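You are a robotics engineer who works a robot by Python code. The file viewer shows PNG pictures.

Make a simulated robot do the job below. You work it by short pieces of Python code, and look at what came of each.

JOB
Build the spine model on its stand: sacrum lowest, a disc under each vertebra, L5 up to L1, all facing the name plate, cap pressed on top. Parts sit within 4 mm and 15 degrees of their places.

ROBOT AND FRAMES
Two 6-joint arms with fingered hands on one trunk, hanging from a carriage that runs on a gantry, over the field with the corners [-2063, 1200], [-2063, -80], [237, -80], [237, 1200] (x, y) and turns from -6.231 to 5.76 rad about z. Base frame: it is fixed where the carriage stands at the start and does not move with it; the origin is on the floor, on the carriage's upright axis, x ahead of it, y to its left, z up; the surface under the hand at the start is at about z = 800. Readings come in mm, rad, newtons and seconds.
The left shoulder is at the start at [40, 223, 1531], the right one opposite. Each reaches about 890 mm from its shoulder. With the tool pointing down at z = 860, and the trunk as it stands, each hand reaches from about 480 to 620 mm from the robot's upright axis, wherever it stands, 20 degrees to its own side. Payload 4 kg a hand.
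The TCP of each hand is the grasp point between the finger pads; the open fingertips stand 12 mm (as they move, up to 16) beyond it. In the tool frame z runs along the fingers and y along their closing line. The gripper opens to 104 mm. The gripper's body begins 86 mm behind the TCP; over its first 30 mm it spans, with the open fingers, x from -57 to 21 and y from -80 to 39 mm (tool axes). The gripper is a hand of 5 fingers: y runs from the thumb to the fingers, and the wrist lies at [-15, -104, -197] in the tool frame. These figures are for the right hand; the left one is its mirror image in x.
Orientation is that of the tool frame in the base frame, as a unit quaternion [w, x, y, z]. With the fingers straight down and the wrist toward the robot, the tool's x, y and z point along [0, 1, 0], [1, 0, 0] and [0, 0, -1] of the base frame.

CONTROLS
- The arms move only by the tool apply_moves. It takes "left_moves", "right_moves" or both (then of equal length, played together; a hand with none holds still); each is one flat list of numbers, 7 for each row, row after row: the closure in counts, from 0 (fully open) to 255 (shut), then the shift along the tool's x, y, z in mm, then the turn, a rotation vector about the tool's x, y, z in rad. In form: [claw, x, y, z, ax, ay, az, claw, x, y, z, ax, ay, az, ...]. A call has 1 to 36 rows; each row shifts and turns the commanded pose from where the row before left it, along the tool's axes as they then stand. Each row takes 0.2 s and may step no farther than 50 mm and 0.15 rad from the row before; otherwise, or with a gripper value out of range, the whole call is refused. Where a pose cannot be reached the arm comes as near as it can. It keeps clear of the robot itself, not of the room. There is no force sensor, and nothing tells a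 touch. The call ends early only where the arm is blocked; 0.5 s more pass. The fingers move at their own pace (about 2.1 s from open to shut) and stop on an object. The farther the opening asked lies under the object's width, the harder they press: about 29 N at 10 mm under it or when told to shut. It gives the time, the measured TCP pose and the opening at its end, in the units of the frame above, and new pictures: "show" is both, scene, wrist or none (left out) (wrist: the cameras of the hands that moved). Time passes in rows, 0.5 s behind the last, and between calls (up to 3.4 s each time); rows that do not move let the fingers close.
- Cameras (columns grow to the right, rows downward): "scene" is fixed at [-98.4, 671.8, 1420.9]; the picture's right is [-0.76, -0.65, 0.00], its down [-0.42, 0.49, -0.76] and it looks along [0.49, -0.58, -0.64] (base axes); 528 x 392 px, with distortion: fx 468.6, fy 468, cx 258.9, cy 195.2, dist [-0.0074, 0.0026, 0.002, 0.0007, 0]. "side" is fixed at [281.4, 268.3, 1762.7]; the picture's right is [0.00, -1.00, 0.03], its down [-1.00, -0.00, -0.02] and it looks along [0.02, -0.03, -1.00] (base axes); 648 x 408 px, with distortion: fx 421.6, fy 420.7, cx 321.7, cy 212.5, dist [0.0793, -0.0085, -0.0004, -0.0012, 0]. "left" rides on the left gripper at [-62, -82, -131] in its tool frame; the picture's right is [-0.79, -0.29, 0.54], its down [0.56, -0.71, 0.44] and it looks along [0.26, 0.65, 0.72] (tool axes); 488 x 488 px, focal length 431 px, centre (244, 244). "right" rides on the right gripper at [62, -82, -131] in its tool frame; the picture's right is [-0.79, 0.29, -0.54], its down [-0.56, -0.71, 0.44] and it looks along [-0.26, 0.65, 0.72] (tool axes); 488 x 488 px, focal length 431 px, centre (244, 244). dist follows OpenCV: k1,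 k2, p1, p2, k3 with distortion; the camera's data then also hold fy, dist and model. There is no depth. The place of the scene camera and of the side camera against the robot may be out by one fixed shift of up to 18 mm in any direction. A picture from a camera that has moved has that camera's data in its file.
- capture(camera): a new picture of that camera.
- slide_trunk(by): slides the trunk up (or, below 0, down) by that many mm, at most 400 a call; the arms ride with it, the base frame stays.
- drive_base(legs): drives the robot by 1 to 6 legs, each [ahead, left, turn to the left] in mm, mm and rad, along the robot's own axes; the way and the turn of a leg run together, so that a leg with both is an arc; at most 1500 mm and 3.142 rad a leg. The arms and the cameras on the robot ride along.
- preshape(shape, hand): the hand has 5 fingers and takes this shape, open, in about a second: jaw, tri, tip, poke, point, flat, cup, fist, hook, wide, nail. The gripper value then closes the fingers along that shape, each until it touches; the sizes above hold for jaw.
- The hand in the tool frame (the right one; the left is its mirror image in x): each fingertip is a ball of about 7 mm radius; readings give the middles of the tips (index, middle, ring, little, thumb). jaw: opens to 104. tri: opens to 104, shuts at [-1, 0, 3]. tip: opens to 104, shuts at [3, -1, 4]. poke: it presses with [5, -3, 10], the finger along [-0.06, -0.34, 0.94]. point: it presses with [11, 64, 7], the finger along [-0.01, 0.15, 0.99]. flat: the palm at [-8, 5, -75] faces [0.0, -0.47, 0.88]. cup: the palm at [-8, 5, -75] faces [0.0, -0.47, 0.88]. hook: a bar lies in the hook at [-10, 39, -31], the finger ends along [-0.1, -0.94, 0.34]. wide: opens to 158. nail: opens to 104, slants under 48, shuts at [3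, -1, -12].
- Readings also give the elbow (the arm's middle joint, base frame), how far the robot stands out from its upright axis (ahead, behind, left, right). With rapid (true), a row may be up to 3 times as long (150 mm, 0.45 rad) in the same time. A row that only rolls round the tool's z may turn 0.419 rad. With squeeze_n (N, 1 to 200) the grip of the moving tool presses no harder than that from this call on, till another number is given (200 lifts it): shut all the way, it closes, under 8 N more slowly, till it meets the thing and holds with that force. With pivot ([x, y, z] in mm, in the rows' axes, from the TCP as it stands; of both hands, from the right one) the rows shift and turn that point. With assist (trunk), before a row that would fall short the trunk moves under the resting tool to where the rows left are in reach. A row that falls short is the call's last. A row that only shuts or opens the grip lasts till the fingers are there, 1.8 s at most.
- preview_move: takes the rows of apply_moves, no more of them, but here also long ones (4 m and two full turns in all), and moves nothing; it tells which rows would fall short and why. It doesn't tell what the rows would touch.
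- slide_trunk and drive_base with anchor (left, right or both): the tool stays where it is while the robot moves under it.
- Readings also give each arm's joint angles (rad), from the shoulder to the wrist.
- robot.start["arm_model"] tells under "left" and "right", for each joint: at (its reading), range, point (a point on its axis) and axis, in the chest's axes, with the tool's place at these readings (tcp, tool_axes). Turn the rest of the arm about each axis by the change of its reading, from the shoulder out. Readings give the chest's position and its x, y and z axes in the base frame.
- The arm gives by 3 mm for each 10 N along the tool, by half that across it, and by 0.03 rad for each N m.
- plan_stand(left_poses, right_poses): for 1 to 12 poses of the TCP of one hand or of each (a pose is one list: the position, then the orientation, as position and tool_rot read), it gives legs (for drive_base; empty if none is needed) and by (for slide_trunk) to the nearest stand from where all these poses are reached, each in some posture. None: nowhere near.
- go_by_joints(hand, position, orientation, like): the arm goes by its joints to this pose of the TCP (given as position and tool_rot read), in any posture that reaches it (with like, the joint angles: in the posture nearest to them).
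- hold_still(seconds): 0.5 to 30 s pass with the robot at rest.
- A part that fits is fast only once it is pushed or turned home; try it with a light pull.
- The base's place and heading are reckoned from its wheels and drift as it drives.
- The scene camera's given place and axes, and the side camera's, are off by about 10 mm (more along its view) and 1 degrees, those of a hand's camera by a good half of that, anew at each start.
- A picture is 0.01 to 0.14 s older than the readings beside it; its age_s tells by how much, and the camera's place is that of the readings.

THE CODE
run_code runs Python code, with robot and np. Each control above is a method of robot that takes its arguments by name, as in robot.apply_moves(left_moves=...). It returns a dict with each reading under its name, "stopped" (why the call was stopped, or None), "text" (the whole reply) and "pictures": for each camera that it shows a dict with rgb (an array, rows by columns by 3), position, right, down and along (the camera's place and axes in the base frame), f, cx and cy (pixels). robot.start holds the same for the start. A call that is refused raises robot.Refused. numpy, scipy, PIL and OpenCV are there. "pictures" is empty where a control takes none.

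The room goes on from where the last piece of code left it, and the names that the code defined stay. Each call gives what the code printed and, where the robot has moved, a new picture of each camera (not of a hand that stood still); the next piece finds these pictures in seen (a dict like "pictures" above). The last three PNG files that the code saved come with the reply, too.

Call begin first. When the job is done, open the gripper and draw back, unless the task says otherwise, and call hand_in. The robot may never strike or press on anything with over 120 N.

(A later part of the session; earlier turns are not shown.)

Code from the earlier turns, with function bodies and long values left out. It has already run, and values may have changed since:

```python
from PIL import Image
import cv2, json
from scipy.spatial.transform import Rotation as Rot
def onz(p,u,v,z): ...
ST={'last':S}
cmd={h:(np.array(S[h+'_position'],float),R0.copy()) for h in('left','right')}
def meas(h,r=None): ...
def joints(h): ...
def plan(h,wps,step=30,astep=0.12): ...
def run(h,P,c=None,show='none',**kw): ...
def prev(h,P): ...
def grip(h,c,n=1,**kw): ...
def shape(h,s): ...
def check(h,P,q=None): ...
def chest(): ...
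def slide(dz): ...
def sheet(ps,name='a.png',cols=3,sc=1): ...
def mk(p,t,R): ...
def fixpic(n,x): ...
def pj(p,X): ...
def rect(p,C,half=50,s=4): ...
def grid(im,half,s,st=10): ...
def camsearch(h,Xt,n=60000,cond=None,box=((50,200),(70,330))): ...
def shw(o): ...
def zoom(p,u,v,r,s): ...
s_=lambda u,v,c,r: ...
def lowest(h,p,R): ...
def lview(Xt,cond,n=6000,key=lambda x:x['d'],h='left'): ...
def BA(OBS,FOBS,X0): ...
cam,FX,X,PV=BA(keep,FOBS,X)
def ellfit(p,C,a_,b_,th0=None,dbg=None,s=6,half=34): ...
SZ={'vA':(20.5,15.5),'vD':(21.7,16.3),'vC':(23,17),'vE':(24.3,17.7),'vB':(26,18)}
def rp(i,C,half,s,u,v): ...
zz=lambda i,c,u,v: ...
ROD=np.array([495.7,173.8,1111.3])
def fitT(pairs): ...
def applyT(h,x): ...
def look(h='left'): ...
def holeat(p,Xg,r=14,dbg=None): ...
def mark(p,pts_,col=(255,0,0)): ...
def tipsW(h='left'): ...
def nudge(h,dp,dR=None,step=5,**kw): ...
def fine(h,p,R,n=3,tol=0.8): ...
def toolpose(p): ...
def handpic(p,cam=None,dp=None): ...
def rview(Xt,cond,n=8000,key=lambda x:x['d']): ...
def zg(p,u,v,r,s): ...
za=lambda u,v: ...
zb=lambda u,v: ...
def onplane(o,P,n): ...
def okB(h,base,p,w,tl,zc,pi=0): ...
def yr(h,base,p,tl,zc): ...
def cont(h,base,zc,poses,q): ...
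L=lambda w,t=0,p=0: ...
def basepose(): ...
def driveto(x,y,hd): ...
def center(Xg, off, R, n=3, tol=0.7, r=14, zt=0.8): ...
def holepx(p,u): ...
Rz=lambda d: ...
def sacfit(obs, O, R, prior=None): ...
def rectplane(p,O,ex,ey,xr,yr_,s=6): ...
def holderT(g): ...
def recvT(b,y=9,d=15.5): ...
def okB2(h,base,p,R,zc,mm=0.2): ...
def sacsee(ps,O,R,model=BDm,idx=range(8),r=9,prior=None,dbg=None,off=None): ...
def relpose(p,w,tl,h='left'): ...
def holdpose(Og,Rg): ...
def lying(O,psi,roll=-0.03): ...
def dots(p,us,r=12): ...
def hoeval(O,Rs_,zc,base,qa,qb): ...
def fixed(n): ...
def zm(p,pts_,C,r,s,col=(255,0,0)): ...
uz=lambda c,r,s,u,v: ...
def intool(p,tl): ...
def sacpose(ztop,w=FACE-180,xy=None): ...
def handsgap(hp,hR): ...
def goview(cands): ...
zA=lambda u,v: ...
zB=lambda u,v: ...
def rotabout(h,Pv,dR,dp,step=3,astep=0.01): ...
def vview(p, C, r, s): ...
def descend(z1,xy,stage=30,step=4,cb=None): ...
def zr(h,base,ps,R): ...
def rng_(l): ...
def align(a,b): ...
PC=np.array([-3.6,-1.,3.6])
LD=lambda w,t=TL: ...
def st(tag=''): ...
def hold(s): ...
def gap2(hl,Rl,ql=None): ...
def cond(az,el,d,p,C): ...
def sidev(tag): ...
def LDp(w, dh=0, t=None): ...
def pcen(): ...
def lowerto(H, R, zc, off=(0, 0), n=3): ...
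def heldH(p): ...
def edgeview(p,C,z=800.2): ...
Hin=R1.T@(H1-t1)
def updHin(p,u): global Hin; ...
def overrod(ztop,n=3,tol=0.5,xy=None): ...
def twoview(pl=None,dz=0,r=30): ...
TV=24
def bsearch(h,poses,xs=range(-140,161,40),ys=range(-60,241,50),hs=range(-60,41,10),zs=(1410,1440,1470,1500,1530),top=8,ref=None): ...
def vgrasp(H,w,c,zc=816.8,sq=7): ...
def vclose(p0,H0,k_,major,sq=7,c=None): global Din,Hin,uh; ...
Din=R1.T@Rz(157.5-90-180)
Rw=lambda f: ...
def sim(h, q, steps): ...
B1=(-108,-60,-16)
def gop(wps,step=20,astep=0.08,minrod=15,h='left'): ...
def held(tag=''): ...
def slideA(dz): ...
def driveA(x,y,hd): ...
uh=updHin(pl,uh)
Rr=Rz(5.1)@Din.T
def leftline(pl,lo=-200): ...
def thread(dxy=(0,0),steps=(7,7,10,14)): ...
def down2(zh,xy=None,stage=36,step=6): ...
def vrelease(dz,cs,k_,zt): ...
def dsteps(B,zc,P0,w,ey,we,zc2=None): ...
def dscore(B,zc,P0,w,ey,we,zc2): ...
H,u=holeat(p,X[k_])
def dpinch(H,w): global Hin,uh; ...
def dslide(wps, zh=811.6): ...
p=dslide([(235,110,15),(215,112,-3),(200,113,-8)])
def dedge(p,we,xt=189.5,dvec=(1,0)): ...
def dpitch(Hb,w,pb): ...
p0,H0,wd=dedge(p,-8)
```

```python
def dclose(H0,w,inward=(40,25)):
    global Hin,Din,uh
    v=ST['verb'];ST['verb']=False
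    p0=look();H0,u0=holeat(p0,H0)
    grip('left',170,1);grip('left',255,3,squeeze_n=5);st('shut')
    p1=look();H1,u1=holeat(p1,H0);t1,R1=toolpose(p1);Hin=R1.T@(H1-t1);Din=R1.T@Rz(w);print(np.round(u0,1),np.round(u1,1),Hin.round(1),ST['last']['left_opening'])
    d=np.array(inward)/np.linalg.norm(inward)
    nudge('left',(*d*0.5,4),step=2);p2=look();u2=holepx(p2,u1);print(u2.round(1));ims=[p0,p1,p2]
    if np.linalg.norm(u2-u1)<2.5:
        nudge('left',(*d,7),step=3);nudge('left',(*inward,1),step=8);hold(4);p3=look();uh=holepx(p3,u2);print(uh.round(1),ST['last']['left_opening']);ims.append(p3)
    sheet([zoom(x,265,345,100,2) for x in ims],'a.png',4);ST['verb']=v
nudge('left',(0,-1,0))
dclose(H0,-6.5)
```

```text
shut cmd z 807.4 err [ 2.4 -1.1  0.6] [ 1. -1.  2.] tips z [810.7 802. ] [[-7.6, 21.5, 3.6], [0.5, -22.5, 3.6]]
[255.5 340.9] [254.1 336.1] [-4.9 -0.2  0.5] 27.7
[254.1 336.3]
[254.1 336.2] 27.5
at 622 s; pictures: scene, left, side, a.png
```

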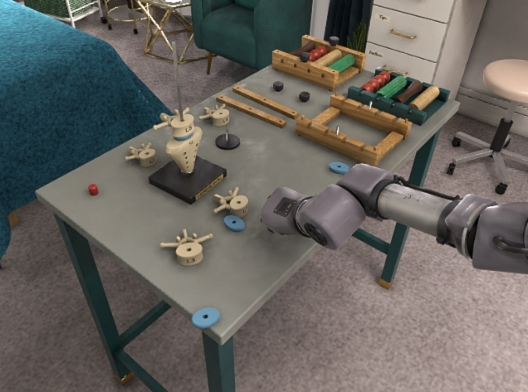

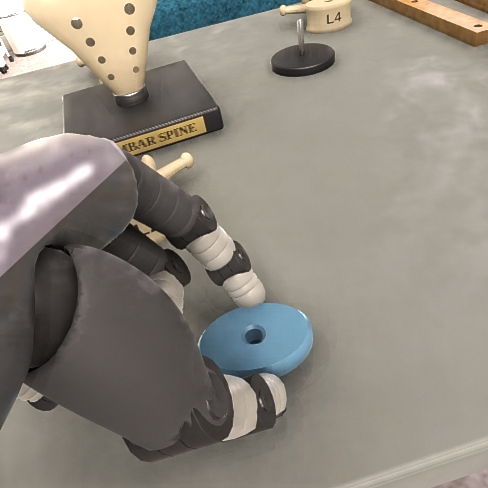

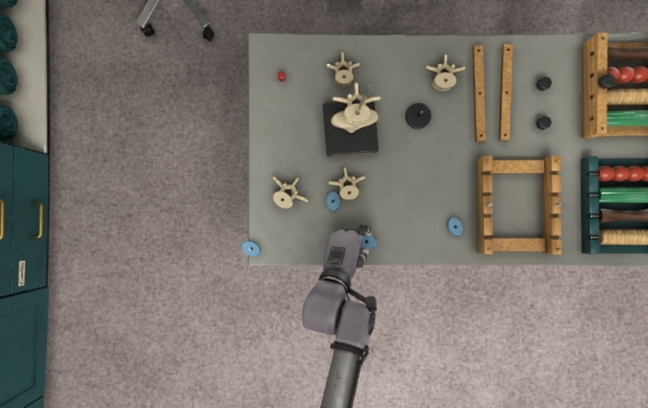

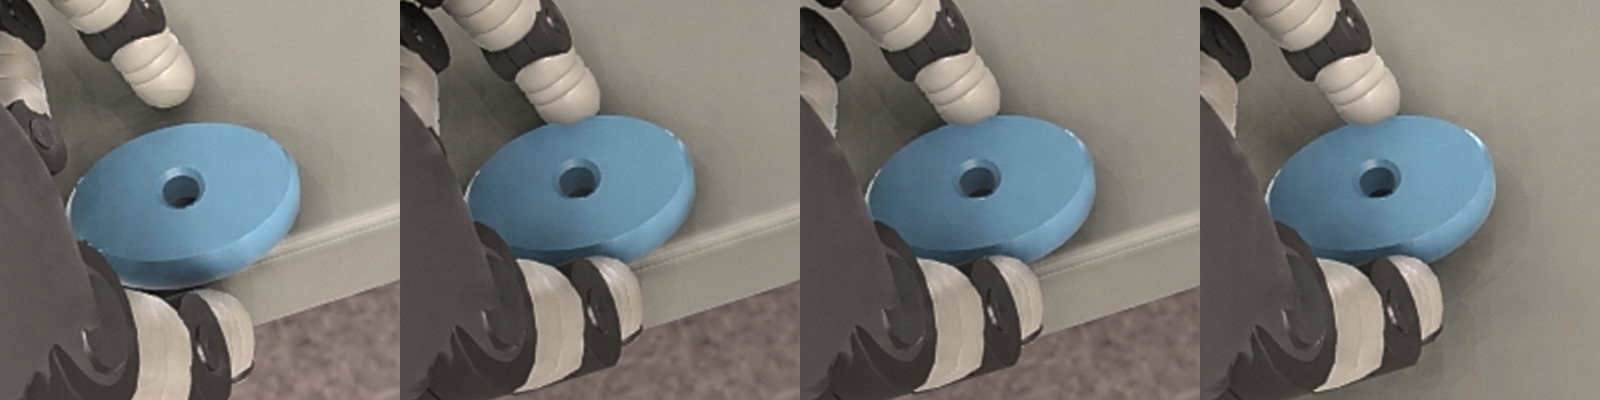

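```python
def dcarry(zc2=None,via=(350,220,930)):
    global Rr,uh
    Rr=Rz(5.1)@Din.T;Tr=np.r_[ROD[:2],1111.3+10+12]-Rr@Hin
    gop([(cmd['left'][0]+[30,10,70],None),(via,Rr)],step=18,astep=0.06);held()
    if zc2: slideA(zc2-chest()[0][2]);held()
    gop([((430,235,1090),Rr),(Tr+[-5,34,6],Rr)],step=18,astep=0.06);pl=held();uh=updHin(pl,uh)
    dbg=[];e=ellfit(pl,heldH(pl)+[0,0,0.6],21.8,15.3,95,dbg=dbg);print(e.round(1))
    sheet([mark(pl,[ROD]),zm(pl,[ROD],ROD,25,10),dbg[0]],'a.png',3);return pl
pl=dcarry(1500)
```

```text
held px [ 0.6 -0.4] open 27.5
trunk [-180.5, -60.0, 1498.9] [ 2.8 -2.8 -3.2] None
 held px [ 0.3 -1. ] open 28.3
 held px [ 0.7 -1.2] open 28.3
[489.6 209.6  94.9  43.9  29.3]
zoom centre [345. 350.] r 25 s 10
at 630 s; pictures: scene, right, left, side, a.png
```

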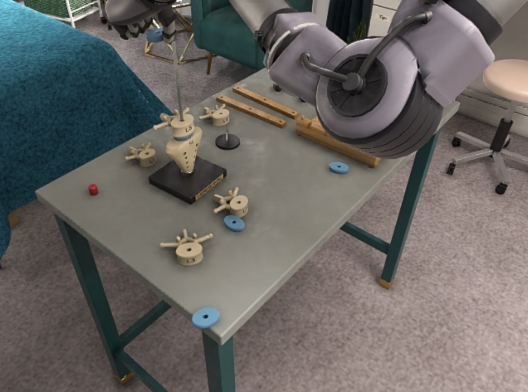

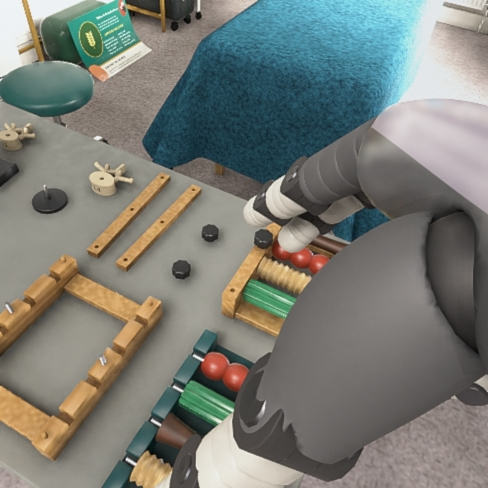

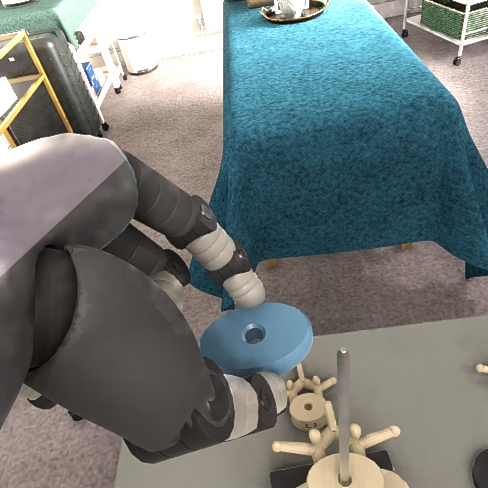

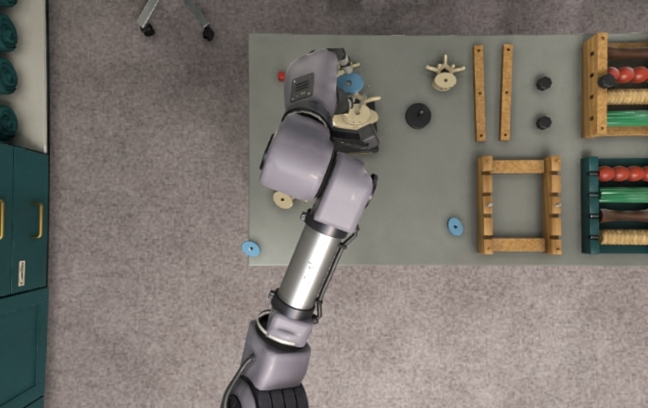

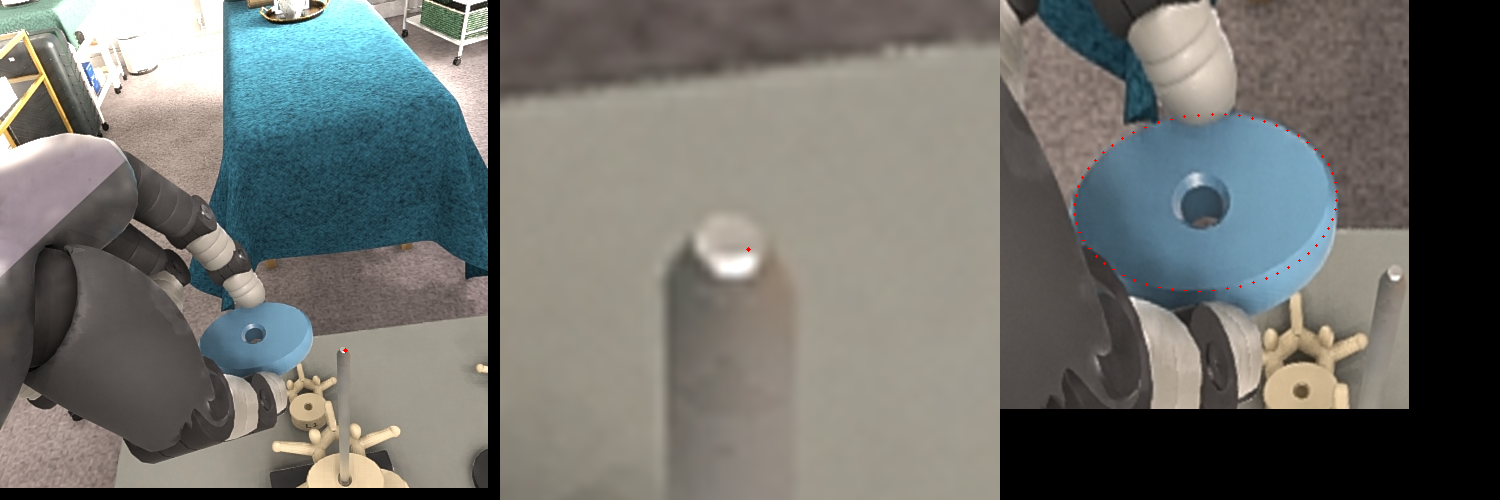

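```python
rt=onz(pl,342.9,349.2,1111.3);print(rt);rxy=(rt[:2]+ROD[:2])/2
e=np.r_[rxy,1111.3+9.4+9]-heldH(pl);nudge('left',e,step=10)
p=overrod(1111.3+9.4+4,xy=rxy,n=2,tol=0.9)
def chk(p,lo=-180):
    sc=fixed('scene');c=pj(sc,ROD);b=leftline(p,lo)[150:]
    Image.fromarray(np.hstack([cv2.resize(b,(320,600)),zoom(sc,c[0],c[1],30,10)])).save('a.png')
chk(p)
```

```text
[ 496.16337822  174.52507267 1111.3       ]
  e [ 0.2  2.9 -4.4]
  e [-0.5  0.1 -0.2]
left ex [ 0.15 -0.99  0.  ]
at 632 s; pictures: scene, left, side, a.png
```

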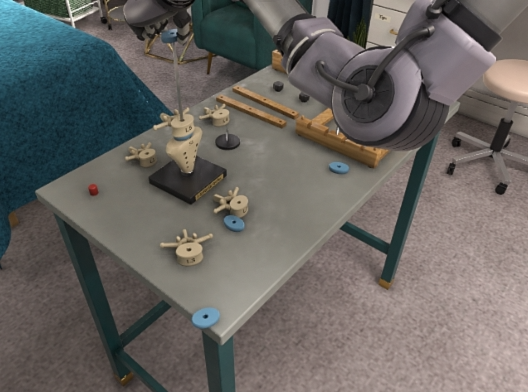

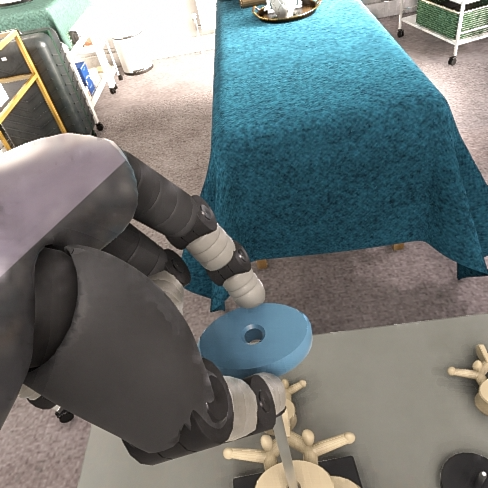

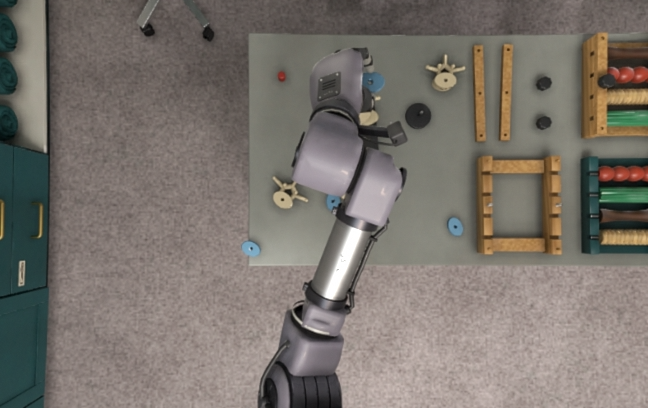

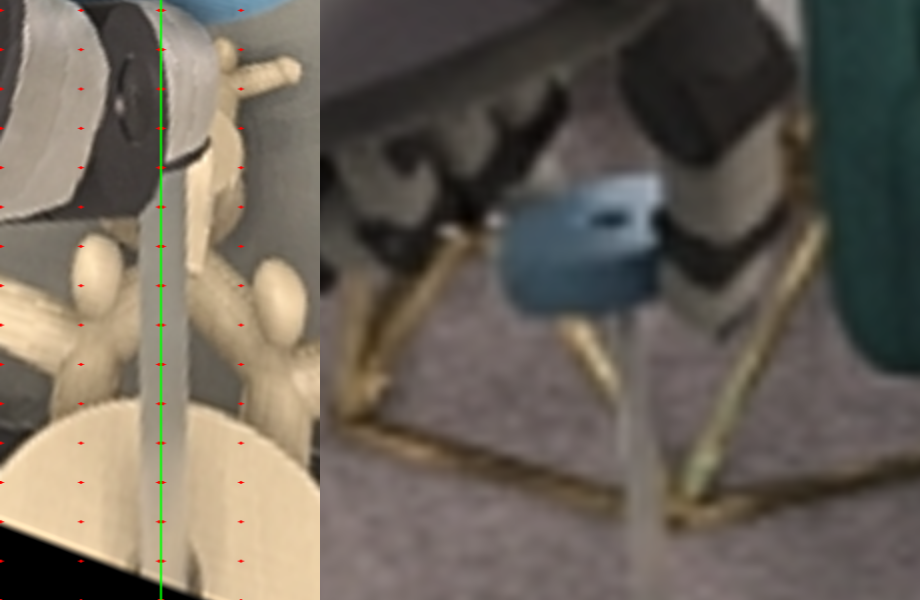

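```python
p=thread((-0.6,-0.3),steps=(6,6,10))
```

```text
z [ 494.7  174.2 1118.4] lag -0.4 px [-1.2 -0.2] open 29.0
z [ 495.1  173.9 1113.6] lag 1.4 px [-0.   0.5] open 28.6
z [ 495.1  174.4 1103.1] lag -0.2 px [-1.1 -0.5] open 28.6
at 635 s; pictures: scene, left, side, a.png
```

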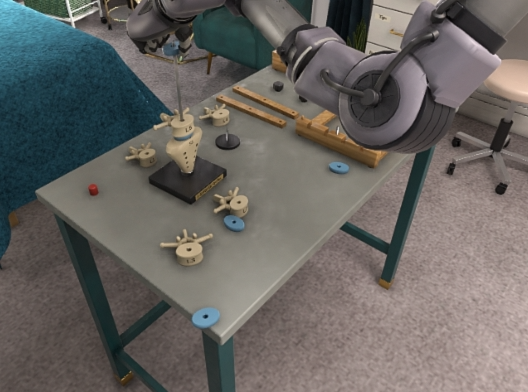

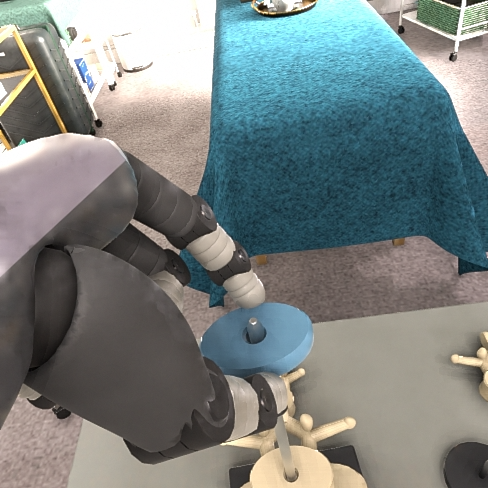

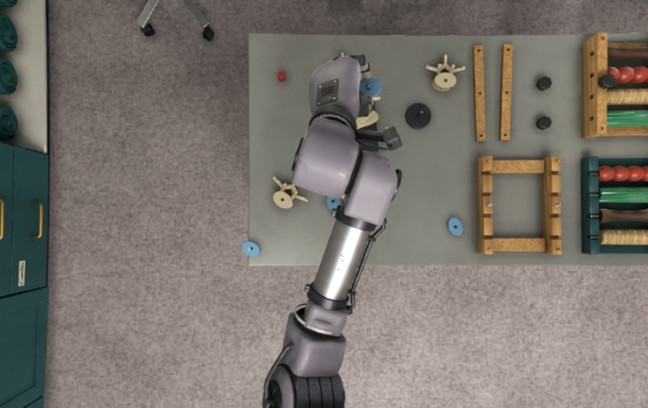

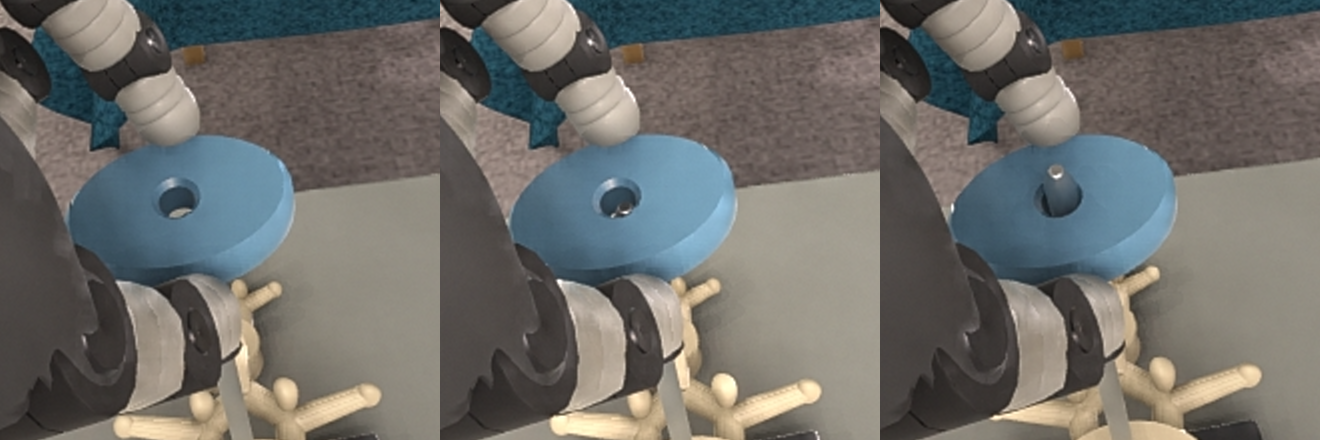

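```python
def drelease(ztop):
    # ztop: top of the part below
    v=ST['verb'];ST['verb']=False
    p=down2(ztop+9.4+8);Hc=heldH(p)
    nudge('left',(0,0,np.clip(ztop+9.4+4.5-Hc[2],-6,0)),step=2);pa=look();print('release at',heldH(pa).round(1))
    for c in (185,170,155,140): grip('left',c,2)
    pb=look()
    nudge('left',(0,3,14),step=4);gop([(cmd['left'][0]+[-3,25,14],None),(cmd['left'][0]+[-8,62,25],None)],step=12,minrod=8)
    pc=look();dbg=[];e=ellfit(pc,np.r_[ROD[:2],ztop+10],21.8,15,95,dbg=dbg);print(e.round(1))
    sheet([zoom(pa,265,355,110,2),zoom(pb,265,355,110,2),dbg[0]],'a.png',3);ST['verb']=v
drelease(950.5)
```

```text
{'err': 0.0, 'margin': 0.75, 'rod': 25, 'fing': 5, 'tab': 206, 'dq': 0.07, 'sv': 0.271, 'q': array([ 0.2 ,  0.35,  1.25,  0.48, -0.6 ,  0.45])} every row is in reach
[[495.3, 178.6, 1066.2], [496.2, 179.3, 1029.9], [493.4, 179.6, 993.0], [494.4, 179.9, 967.5]]
[495.6 174.8 969. ] 27.5
release at [494.4 174.7 965.1]
[495.8 174.8  99.2  45.2  30. ]
at 650 s; pictures: scene, left, side, a.png
```

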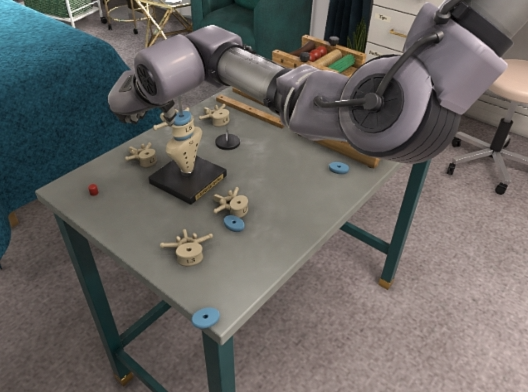

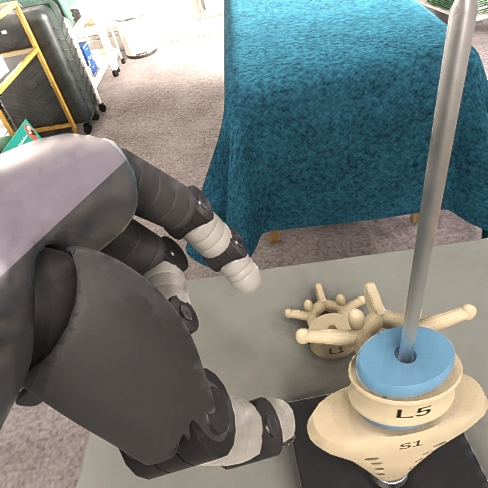

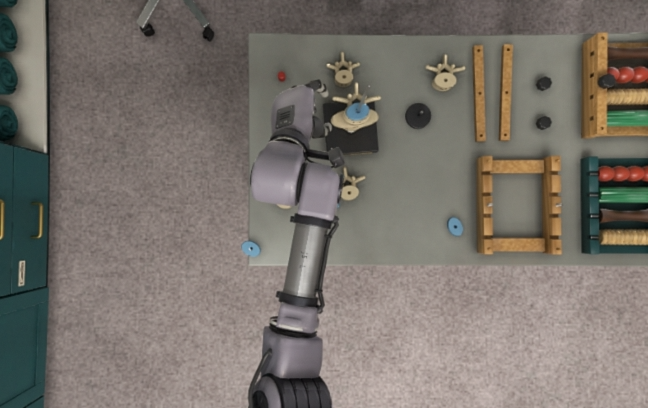

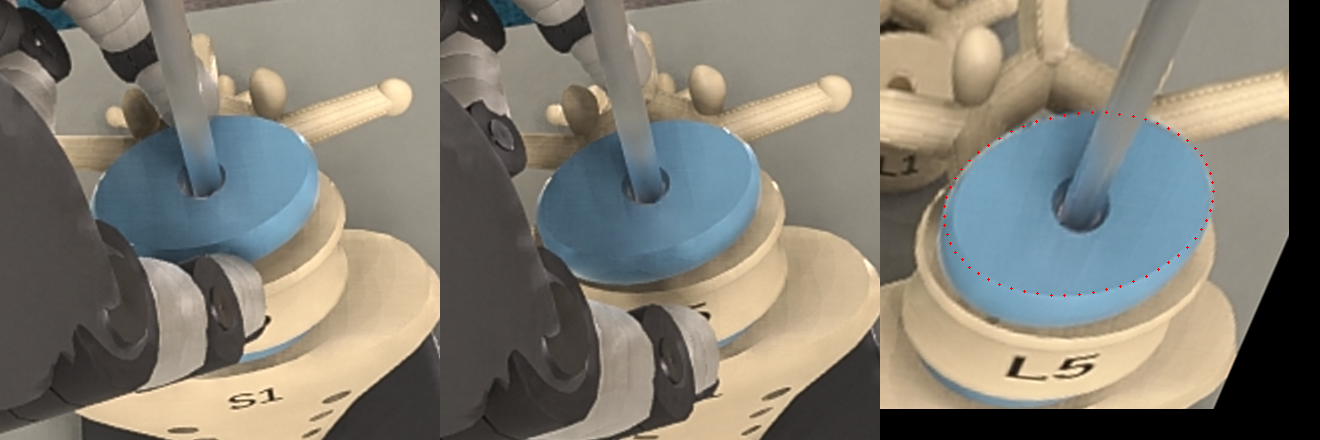

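```python
R=L(94,TV)
o=bsearch('left',[(X['vE']+[0,0,-7],R),(X['vE']+[0,0,90],R)],xs=range(-100,141,30),ys=(-65,-20),hs=range(-70,-25,5),zs=(1400,1420,1440,1460),top=14);print([(float(a),b,c) for a,b,c in o])
print(meas('right')[0],joints('left'))
```

```text
[(0.32, (-70, -65, -35), 1400), (0.31, (-100, -65, -45), 1400), (0.32, (-40, -65, -40), 1420), (0.31, (-70, -65, -40), 1400), (0.31, (-40, -65, -35), 1400), (0.3, (-70, -65, -45), 1420), (0.29, (-70, -65, -40), 1420), (0.28, (-100, -65, -40), 1400), (0.29, (-100, -65, -50), 1420), (0.29, (-40, -65, -35), 1420), (0.27, (-100, -65, -45), 1420), (0.29, (-10, -65, -40), 1420), (0.28, (-40, -20, -40), 1400), (0.29, (20, -65, -40), 1440)]
[ 240.7 -479.9 1214. ] [ 0.112  0.532  1.377  0.646 -0.644  0.478]
at 650 s; pictures: none, as the robot has not moved
```

```python
gop([((400,240,1020),L(30,TV)),((350,190,1030),L(85,TV))],step=25,astep=0.1,minrod=40)
shape('left','tri');grip('left',60,1,squeeze_n=7)
driveto(*basepose()[:2],-40);print(meas('left')[0],meas('right')[0])
driveto(-40,-65,-40);print(meas('left')[0],meas('right')[0])
slide(1420-chest()[0][2])
k_='vE';R=L(94,TV);T=X[k_]+[0,0,32]
P=plan('left',[(T+[-10,0,60],R),(T,R)],20,0.08);print(check('left',P),prev('left',P))
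```

```text
[-179.7, -60.3, -0.689] [-180.4, -60.0, 1498.8] None
[-180.4  -60.   -39.6]
[ 405.   -45.4 1030.7] [  33.  -614.2 1211.9]
[-42.5, -61.6, -0.689] [-41.9, -64.2, 1499.0] None
[-41.9 -64.2 -39.4]
[ 541.6  -47.4 1030.6] [ 175.6 -618.5 1212.9]
trunk [-42.0, -64.7, 1420.5] [ 2.1  0.1 -1.6] None
{'err': 0.0, 'margin': 0.31, 'rod': 152, 'fing': 169, 'tab': 99, 'dq': 0.08, 'sv': 0.318, 'q': array([ 0.36,  0.03,  0.92, -0.7 , -1.52,  2.58])} every row is in reach
at 660 s; pictures: scene, right, left, side
```

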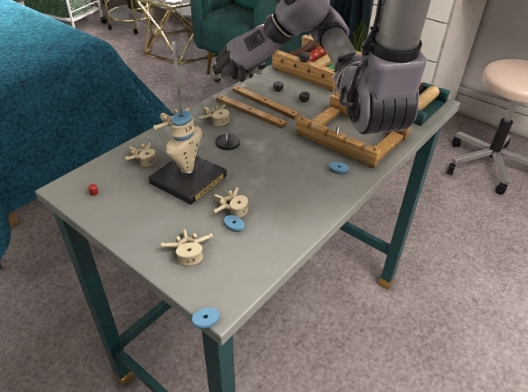

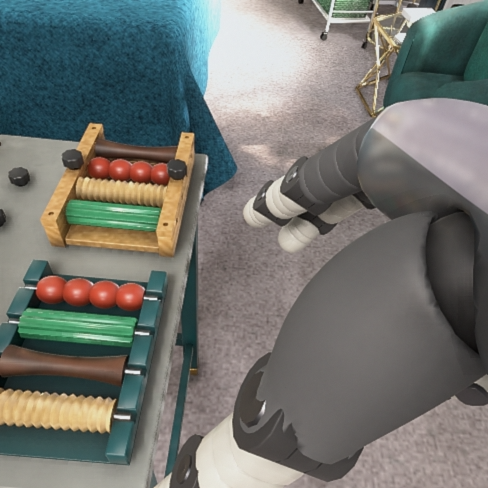

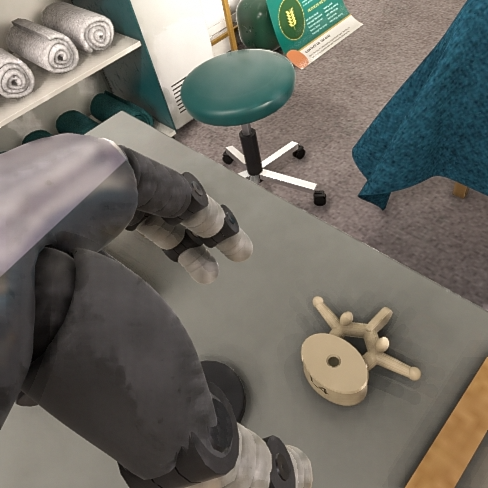

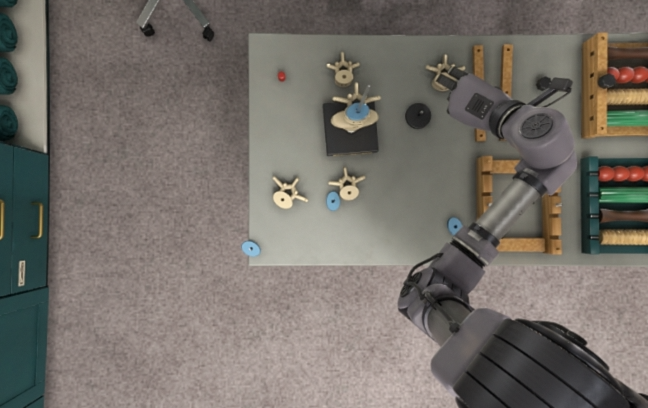

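```python
run('left',P)
p=look();H,u=holeat(p,X[k_]);dbg=[];e=ellfit(p,H,*SZ[k_],94,dbg=dbg);print(H,u,e)
Image.fromarray(np.hstack([p['rgb'],cv2.resize(dbg[0],(488,488))])).save('b.png')
assert np.linalg.norm(H-X[k_])<5 and abs(e[2]-94)<6
p0,H0=vgrasp(H,(e[2]+94)/2,90)
sheet([p0['rgb']],'a.png')
```

```text
[602.87838577 -42.61217916 825.4       ] (np.float64(256.2082221455421), np.float64(375.6989445349267)) [603.07726809 -42.26667179  90.31815419  48.98983201  34.29361335]
  hole [602.3 -41.8 825.4] e [-0.2  0.7 -2.4] rot [-3.  3. -4.]
  hole [602.8 -42.2 825.4] e [ 1.1 -0.1  0.3] rot [ 0.  3. -3.]
  hole [602.9 -43.1 825.4] e [-1.2 -0.3 -0.6] rot [-0.  3. -5.]
  hole [602.5 -42.4 825.4] e [-1.  -0.  -3.5] rot [-1.  3. -5.]
  hole [603.  -40.9 825.4] e [-0.2  0.9 -1.2] rot [-1.  4. -3.]
pre [603.5 -41.6 825.4] [-2.4 -2.5 -4.7] [820.6 812.5 817.5]
at 668 s; pictures: scene, left, side, b.png, a.png
```

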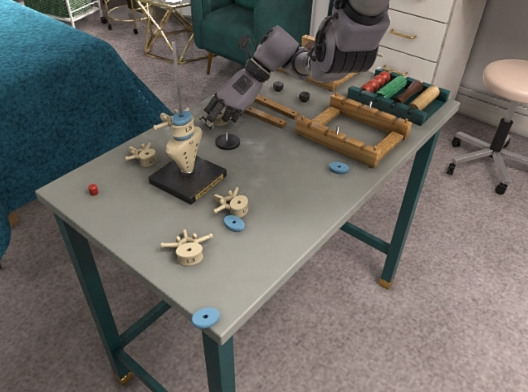

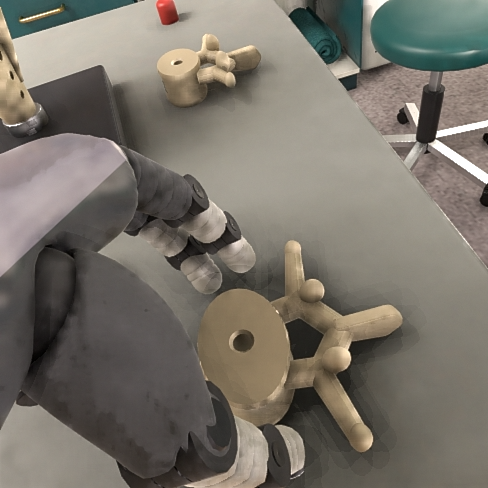

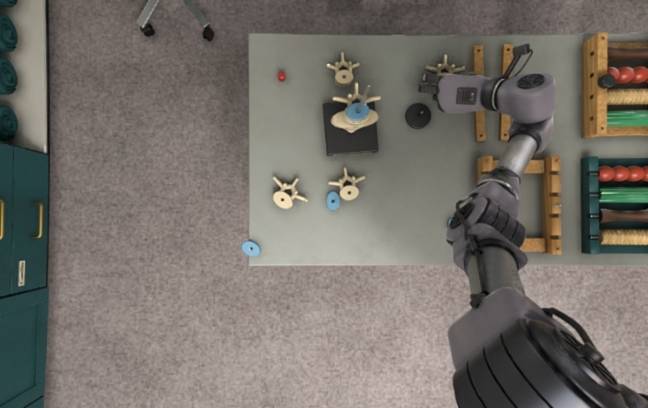

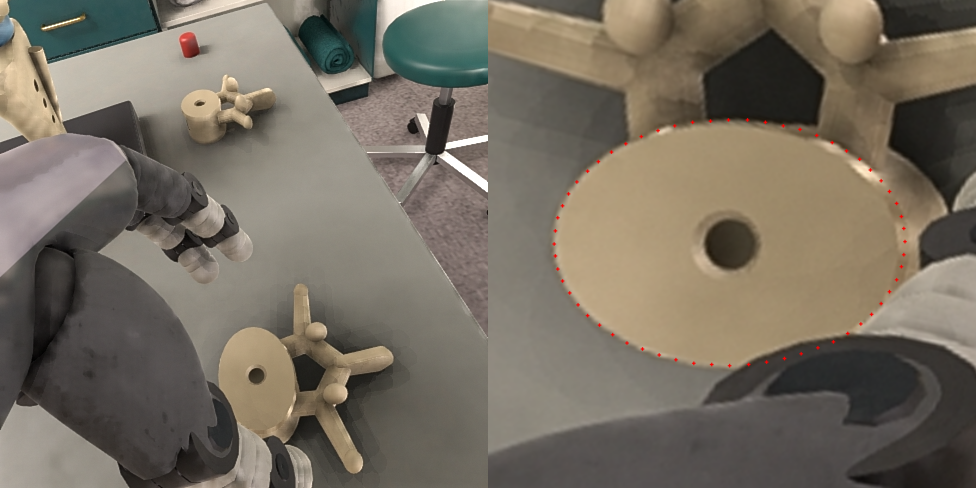

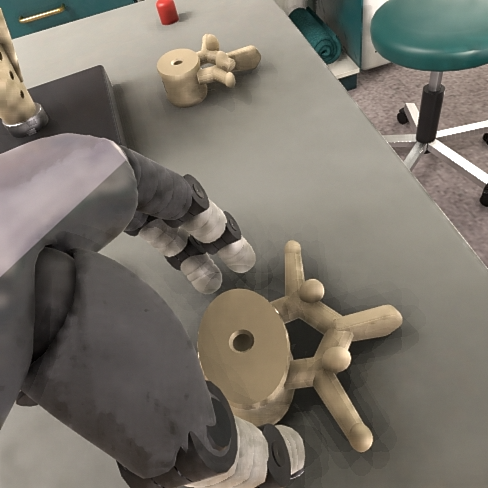

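```python
p1,H1,e=vclose(p0,H0,'vE',91,c=118)
t1,R1=toolpose(p1);Din=R1.T@Rz(e[2]-90);Rr=Rz(5.1)@Din.T
B0=basepose();z0=chest()[0][2];pc,Rc_=cmd['left'];Ttop=np.r_[ROD[:2],1111.3+26+12]-Rr@Hin
for W,f,zc in [((470,10,950),165,1500),((440,40,980),160,1520),((420,60,960),150,1500),((400,80,980),150,1520),((400,120,980),150,1520)]:
    W=np.array(W,float);Wa=pc+[-25,0,90]
    st_=[(B0,z0,pc,Rc_),(B0,z0,Wa,Rc_),(B0,1470,Wa,Rc_),(B0,1470,W,Rw(f)),(B0,zc,W,Rw(f)),((B1[0],B1[1],B0[2]),zc,W,Rw(f)),(B1,zc,W,Rw(f)),(B1,1531,W,Rw(f)),(B1,1531,Ttop+[-100,10,0],Rr),(B1,1531,Ttop,Rr),(B1,1531,Ttop-[0,0,170],Rr)]
    print(W,f,zc,[tuple(float(v) for v in o) for o in sim('left',joints('left'),st_)[0]])
```

```text
open 41.7 [[-8.1, 28.2, 4.2], [10.0, 28.5, 3.7], [-0.2, -30.7, 2.7]]
closed [603.9 -39.1 825.4] [603.7 -38.9  89.3  49.2  34.2] [242.6 334.5] [-2.8  0.  -4.5]
[241.1 335.4] [242.1 335. ] 42.1
[470.  10. 950.] 165 1500 [(0.0, 0.31, 0.33, 0.01), (0.0, 0.34, 0.38, 0.0), (0.0, 0.33, 0.42, -0.07), (0.0, 0.34, 0.45, -0.06), (0.0, 0.37, 0.45, -0.03), (0.0, 0.11, 0.35, -0.29), (0.0, 0.12, 0.31, -0.29), (0.0, 0.13, 0.34, -0.27), (0.0, 0.23, 0.47, -0.08), (0.0, 0.32, 0.35, -0.03)]
[440.  40. 980.] 160 1520 [(0.0, 0.31, 0.33, 0.01), (0.0, 0.34, 0.38, 0.0), (0.0, 0.35, 0.42, -0.06), (0.0, 0.35, 0.43, -0.05), (0.0, 0.39, 0.44, -0.01), (0.0, 0.12, 0.38, -0.28), (0.0, 0.12, 0.37, -0.28), (0.0, 0.13, 0.39, -0.27), (0.0, 0.23, 0.47, -0.08), (0.0, 0.32, 0.35, -0.03)]
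[420.  60. 960.] 150 1500 [(0.0, 0.31, 0.33, 0.01), (0.0, 0.34, 0.38, 0.0), (0.0, 0.39, 0.4, -0.01), (0.0, 0.4, 0.4, -0.0), (0.0, 0.43, 0.41, 0.03), (0.0, 0.16, 0.36, -0.24), (0.0, 0.17, 0.34, -0.23), (0.0, 0.18, 0.36, -0.22), (0.0, 0.23, 0.47, -0.08), (0.0, 0.32, 0.35, -0.03)]
[400.  80. 980.] 150 1520 [(0.0, 0.31, 0.33, 0.01), (0.0, 0.34, 0.38, 0.0), (0.0, 0.4, 0.38, -0.01), (0.0, 0.41, 0.39, 0.01), (0.0, 0.45, 0.4, 0.04), (0.0, 0.18, 0.36, -0.22), (0.0, 0.18, 0.35, -0.22), (0.0, 0.19, 0.37, -0.21), (0.0, 0.23, 0.47, -0.08), (0.0, 0.32, 0.35, -0.03)]
[400. 120. 980.] 150 1520 [(0.0, 0.31, 0.33, 0.01), (0.0, 0.34, 0.38, 0.0), (0.0, 0.4, 0.37, 0.01), (0.0, 0.44, 0.38, 0.13), (0.0, 0.53, 0.4, 0.17), (0.0, 0.28, 0.37, -0.12), (0.0, 0.28, 0.36, -0.12), (0.0, 0.23, 0.38, -0.14), (0.0, 0.23, 0.47, -0.08), (0.0, 0.32, 0.35, -0.03)]
at 674 s; pictures: scene, left, side, a.png
```

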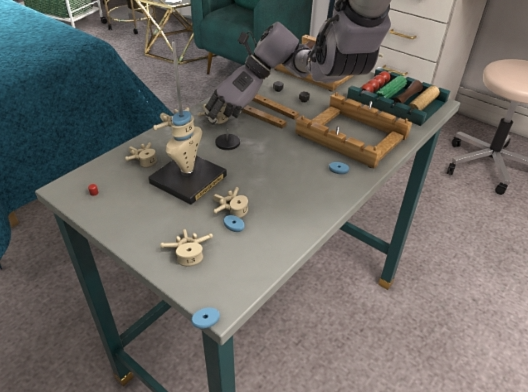

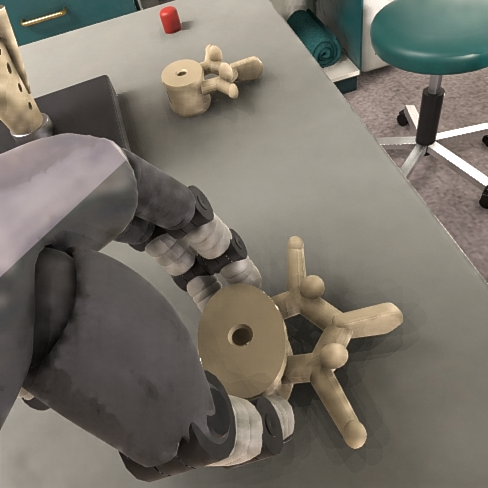

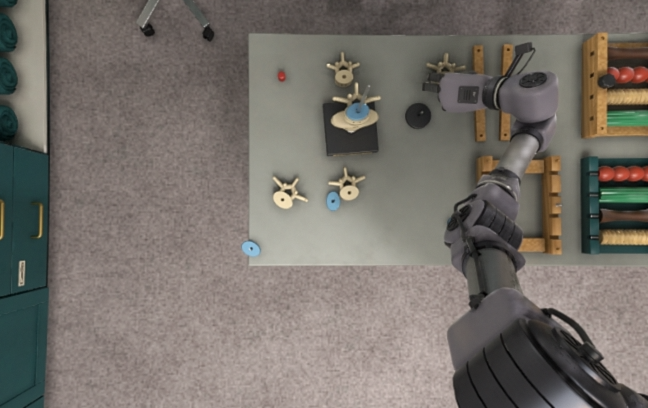

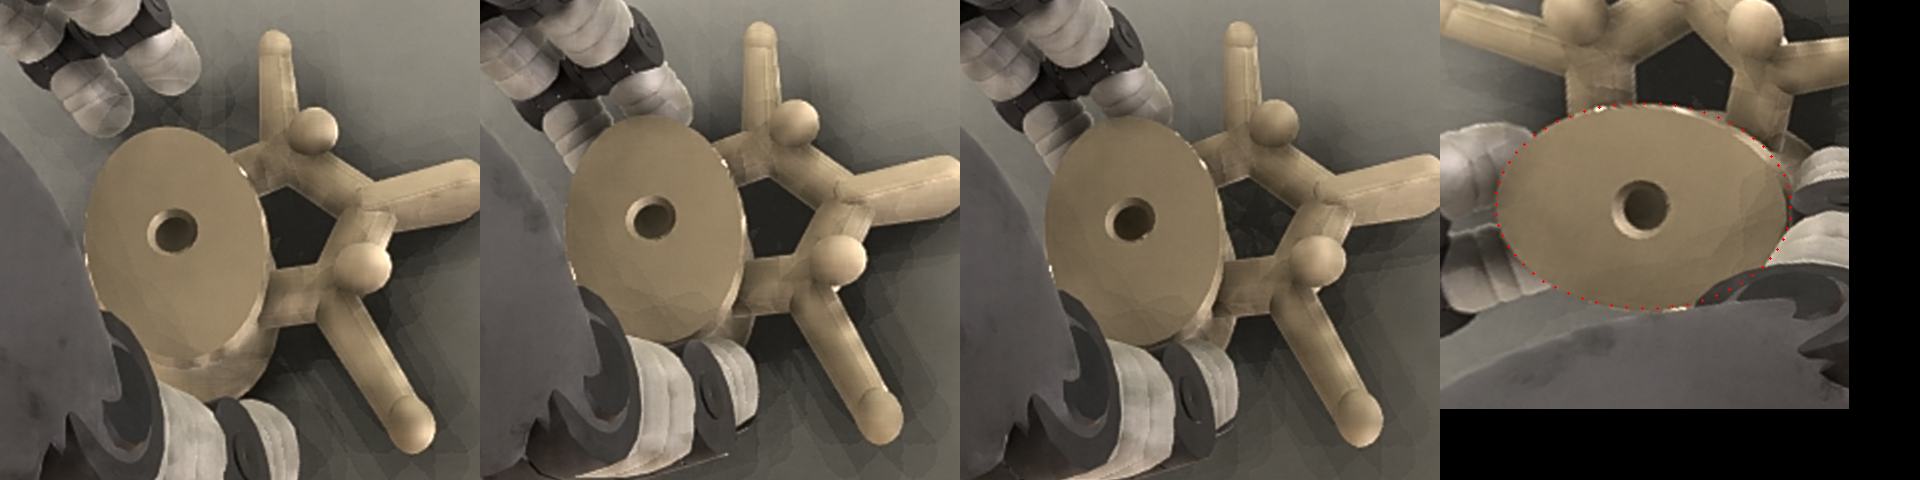

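```python
W=np.array([370,180,1000.]);f=145;Wa=pc+[-25,0,90];Wb=np.array([420,0,970.])
st_=[(B0,z0,pc,Rc_),(B0,z0,Wa,Rc_),(B0,1480,Wa,Rc_),(B0,1480,Wb,Rw(152)),(B0,1480,W,Rw(f)),(B0,1531,W,Rw(f)),((B1[0],B1[1],B0[2]),1531,W,Rw(f)),(B1,1531,W,Rw(f)),(B1,1531,Ttop+[-92,25,0],Rr)]
o=np.array(sim('left',joints('left'),st_)[0],float);print(o)
assert o[:,0].max()<0.002 and o[:,3].min()>-0.12 and o[:,2].min()>0.15
gop([(pc+[0,0,40],None),(Wa,None)]);held()
slideA(1480-chest()[0][2]);held()
gop([(Wb,Rw(152)),(W,Rw(f))]);held()
slideA(1531-chest()[0][2])
driveA(*B1);held()
def vcarry():
    global Rr,uh
    Rr=Rz(5.1)@Din.T;Ttop=np.r_[ROD[:2],1111.3+26+12]-Rr@Hin
    gop([(Ttop+[-95,25,0],Rr)]);gop([(Ttop+[-60,25,0],Rr)],step=12)
    pl=held();uh=updHin(pl,uh);sheet([mark(pl,[ROD]),zm(pl,[ROD],ROD,25,10)],'a.png',2);return pl
pl=vcarry()
```

```text
[[ 0.    0.31  0.33  0.01]
 [ 0.    0.34  0.37  0.  ]
 [ 0.    0.22  0.41 -0.18]
 [ 0.    0.15  0.29 -0.14]
 [ 0.    0.18  0.32  0.31]
 [ 0.    0.27  0.37  0.35]
 [ 0.    0.43  0.37  0.05]
 [ 0.    0.22  0.39 -0.04]]
Traceback (most recent call last):
  File "code160", line 4, in <module>
    assert o[:,0].max()<0.002 and o[:,3].min()>-0.12 and o[:,2].min()>0.15
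           ^^^^^^^^^^^^^^^^^^^^^^^^^^^^^^^^^^^^^^^^^^^^^^^^^^^^^^^^^^^^^^^
AssertionError
at 674 s; pictures: none, as the robot has not moved
```

```python
W=np.array([375,170,1010.]);f=155;Wb=np.array([440,55,990.])
st_=[(B0,z0,pc,Rc_),(B0,z0,Wa,Rc_),(B0,1490,Wa,Rc_),(B0,1490,Wb,Rw(158)),(B0,1490,W,Rw(f)),(B0,1531,W,Rw(f)),((B1[0],B1[1],B0[2]),1531,W,Rw(f)),(B1,1531,W,Rw(f)),(B1,1531,Ttop+[-92,25,0],Rr)]
o=np.array(sim('left',joints('left'),st_)[0],float);print(o)
assert o[:,0].max()<0.002 and o[:,3].min()>-0.12 and o[:,2].min()>0.15
gop([(pc+[0,0,40],None),(Wa,None)]);held()
slideA(1490-chest()[0][2]);held()
gop([(Wb,Rw(158)),(W,Rw(f))]);held()
slideA(1531-chest()[0][2])
driveA(*B1);held()
def vcarry():
    global Rr,uh
    Rr=Rz(5.1)@Din.T;Ttop=np.r_[ROD[:2],1111.3+26+12]-Rr@Hin
    gop([(Ttop+[-95,25,0],Rr)]);gop([(Ttop+[-60,25,0],Rr)],step=12)
    pl=held();uh=updHin(pl,uh);sheet([mark(pl,[ROD]),zm(pl,[ROD],ROD,25,10)],'a.png',2);return pl
pl=vcarry()
```

```text
[[ 0.    0.31  0.33  0.01]
 [ 0.    0.35  0.36  0.  ]
 [ 0.    0.4   0.4  -0.01]
 [ 0.    0.29  0.32  0.03]
 [ 0.    0.3   0.34  0.23]
 [ 0.    0.37  0.38  0.27]
 [ 0.    0.36  0.39 -0.04]
 [ 0.    0.22  0.41 -0.06]]
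 held px [0.  0.1] open 42.0
trunk [-42.8, -64.0, 1487.7] [ 0.9 -0.5 -2.3] None
 held px [0.1 0.1] open 42.0
 held px [-1.6  0.4] open 42.3
trunk [-42.6, -65.0, 1531.0] [-0.7  1.8  1.8] None
[-109.0, -59.3, -0.277] [-107.7, -59.1, 1531.8] None
[-107.7  -59.1  -16. ] [0.4 1.1 0.4]
 held px [-1.2 -1.3] open 42.5
 held px [-0.8 -0.2] open 41.7
zoom centre [414. 405.] r 25 s 10
at 691 s; pictures: scene, right, left, side, a.png
```

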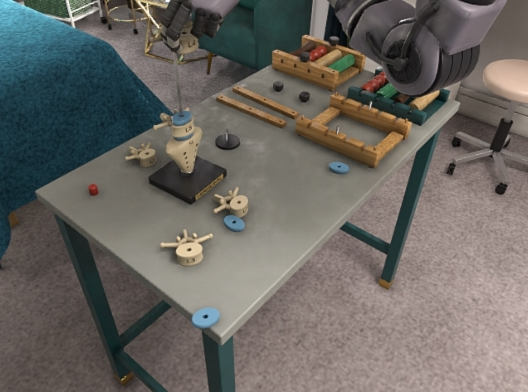

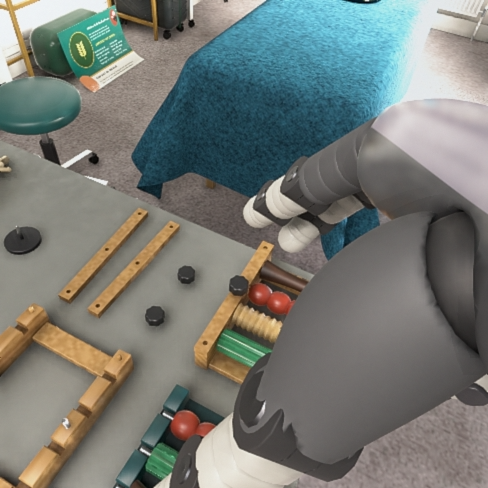

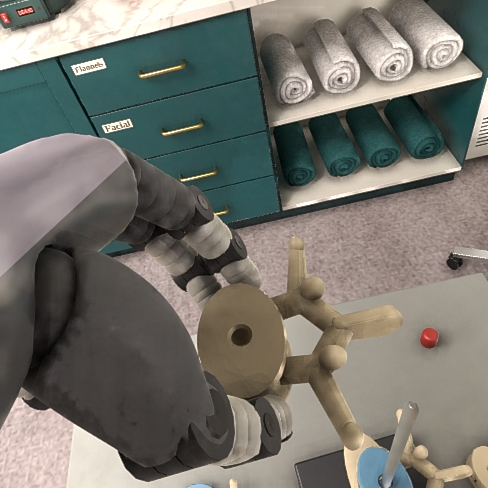

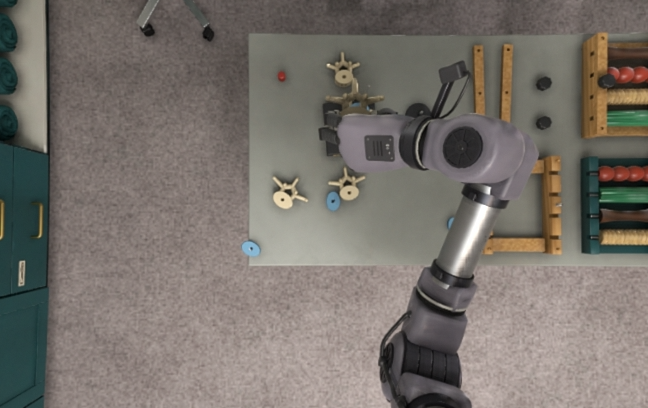

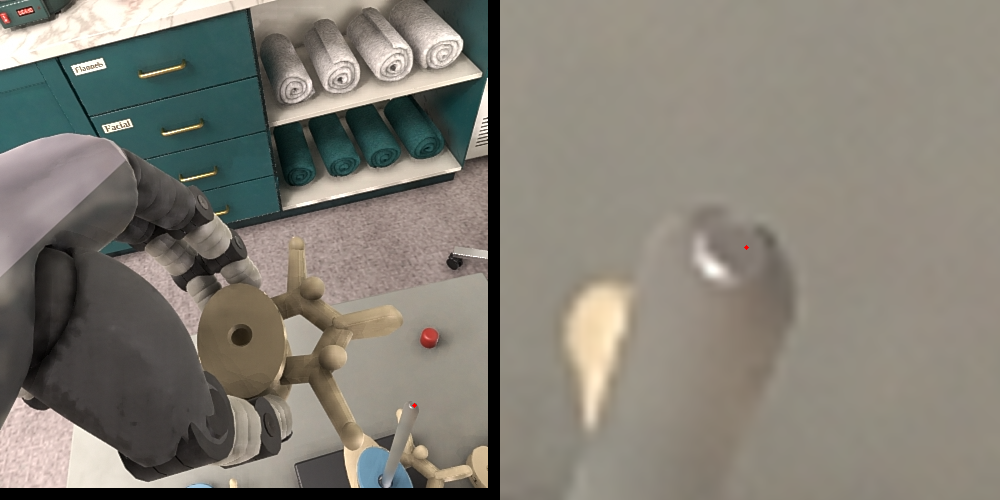

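```python
def over(pl,zu,zv,hgt):
    global rxy
    c=np.round(pj(pl,ROD));rt=onz(pl,c[0]-25+zu/10,c[1]-25+zv/10,1111.3);print('rod',rt.round(1));rxy=(rt[:2]+ROD[:2])/2
    p=look();t,Rt=toolpose(p);er=Rot.from_matrix(Rr@Rt.T)
    e=np.r_[rxy,1111.3+hgt+9]-heldH(p);nudge('left',e,er.as_matrix(),step=10)
    p=overrod(1111.3+hgt+4,xy=rxy,n=2,tol=0.9);chk(p,-200);return p
p=over(pl,230,247,25.4)
```

```text
rod [ 495.1  173.9 1111.3]
  e [-0.2  0.4 -4.5]
  e [ 0.5 -0.6  0.4]
left ex [ 0.98  0.2  -0.  ]
at 694 s; pictures: scene, left, side, a.png
```

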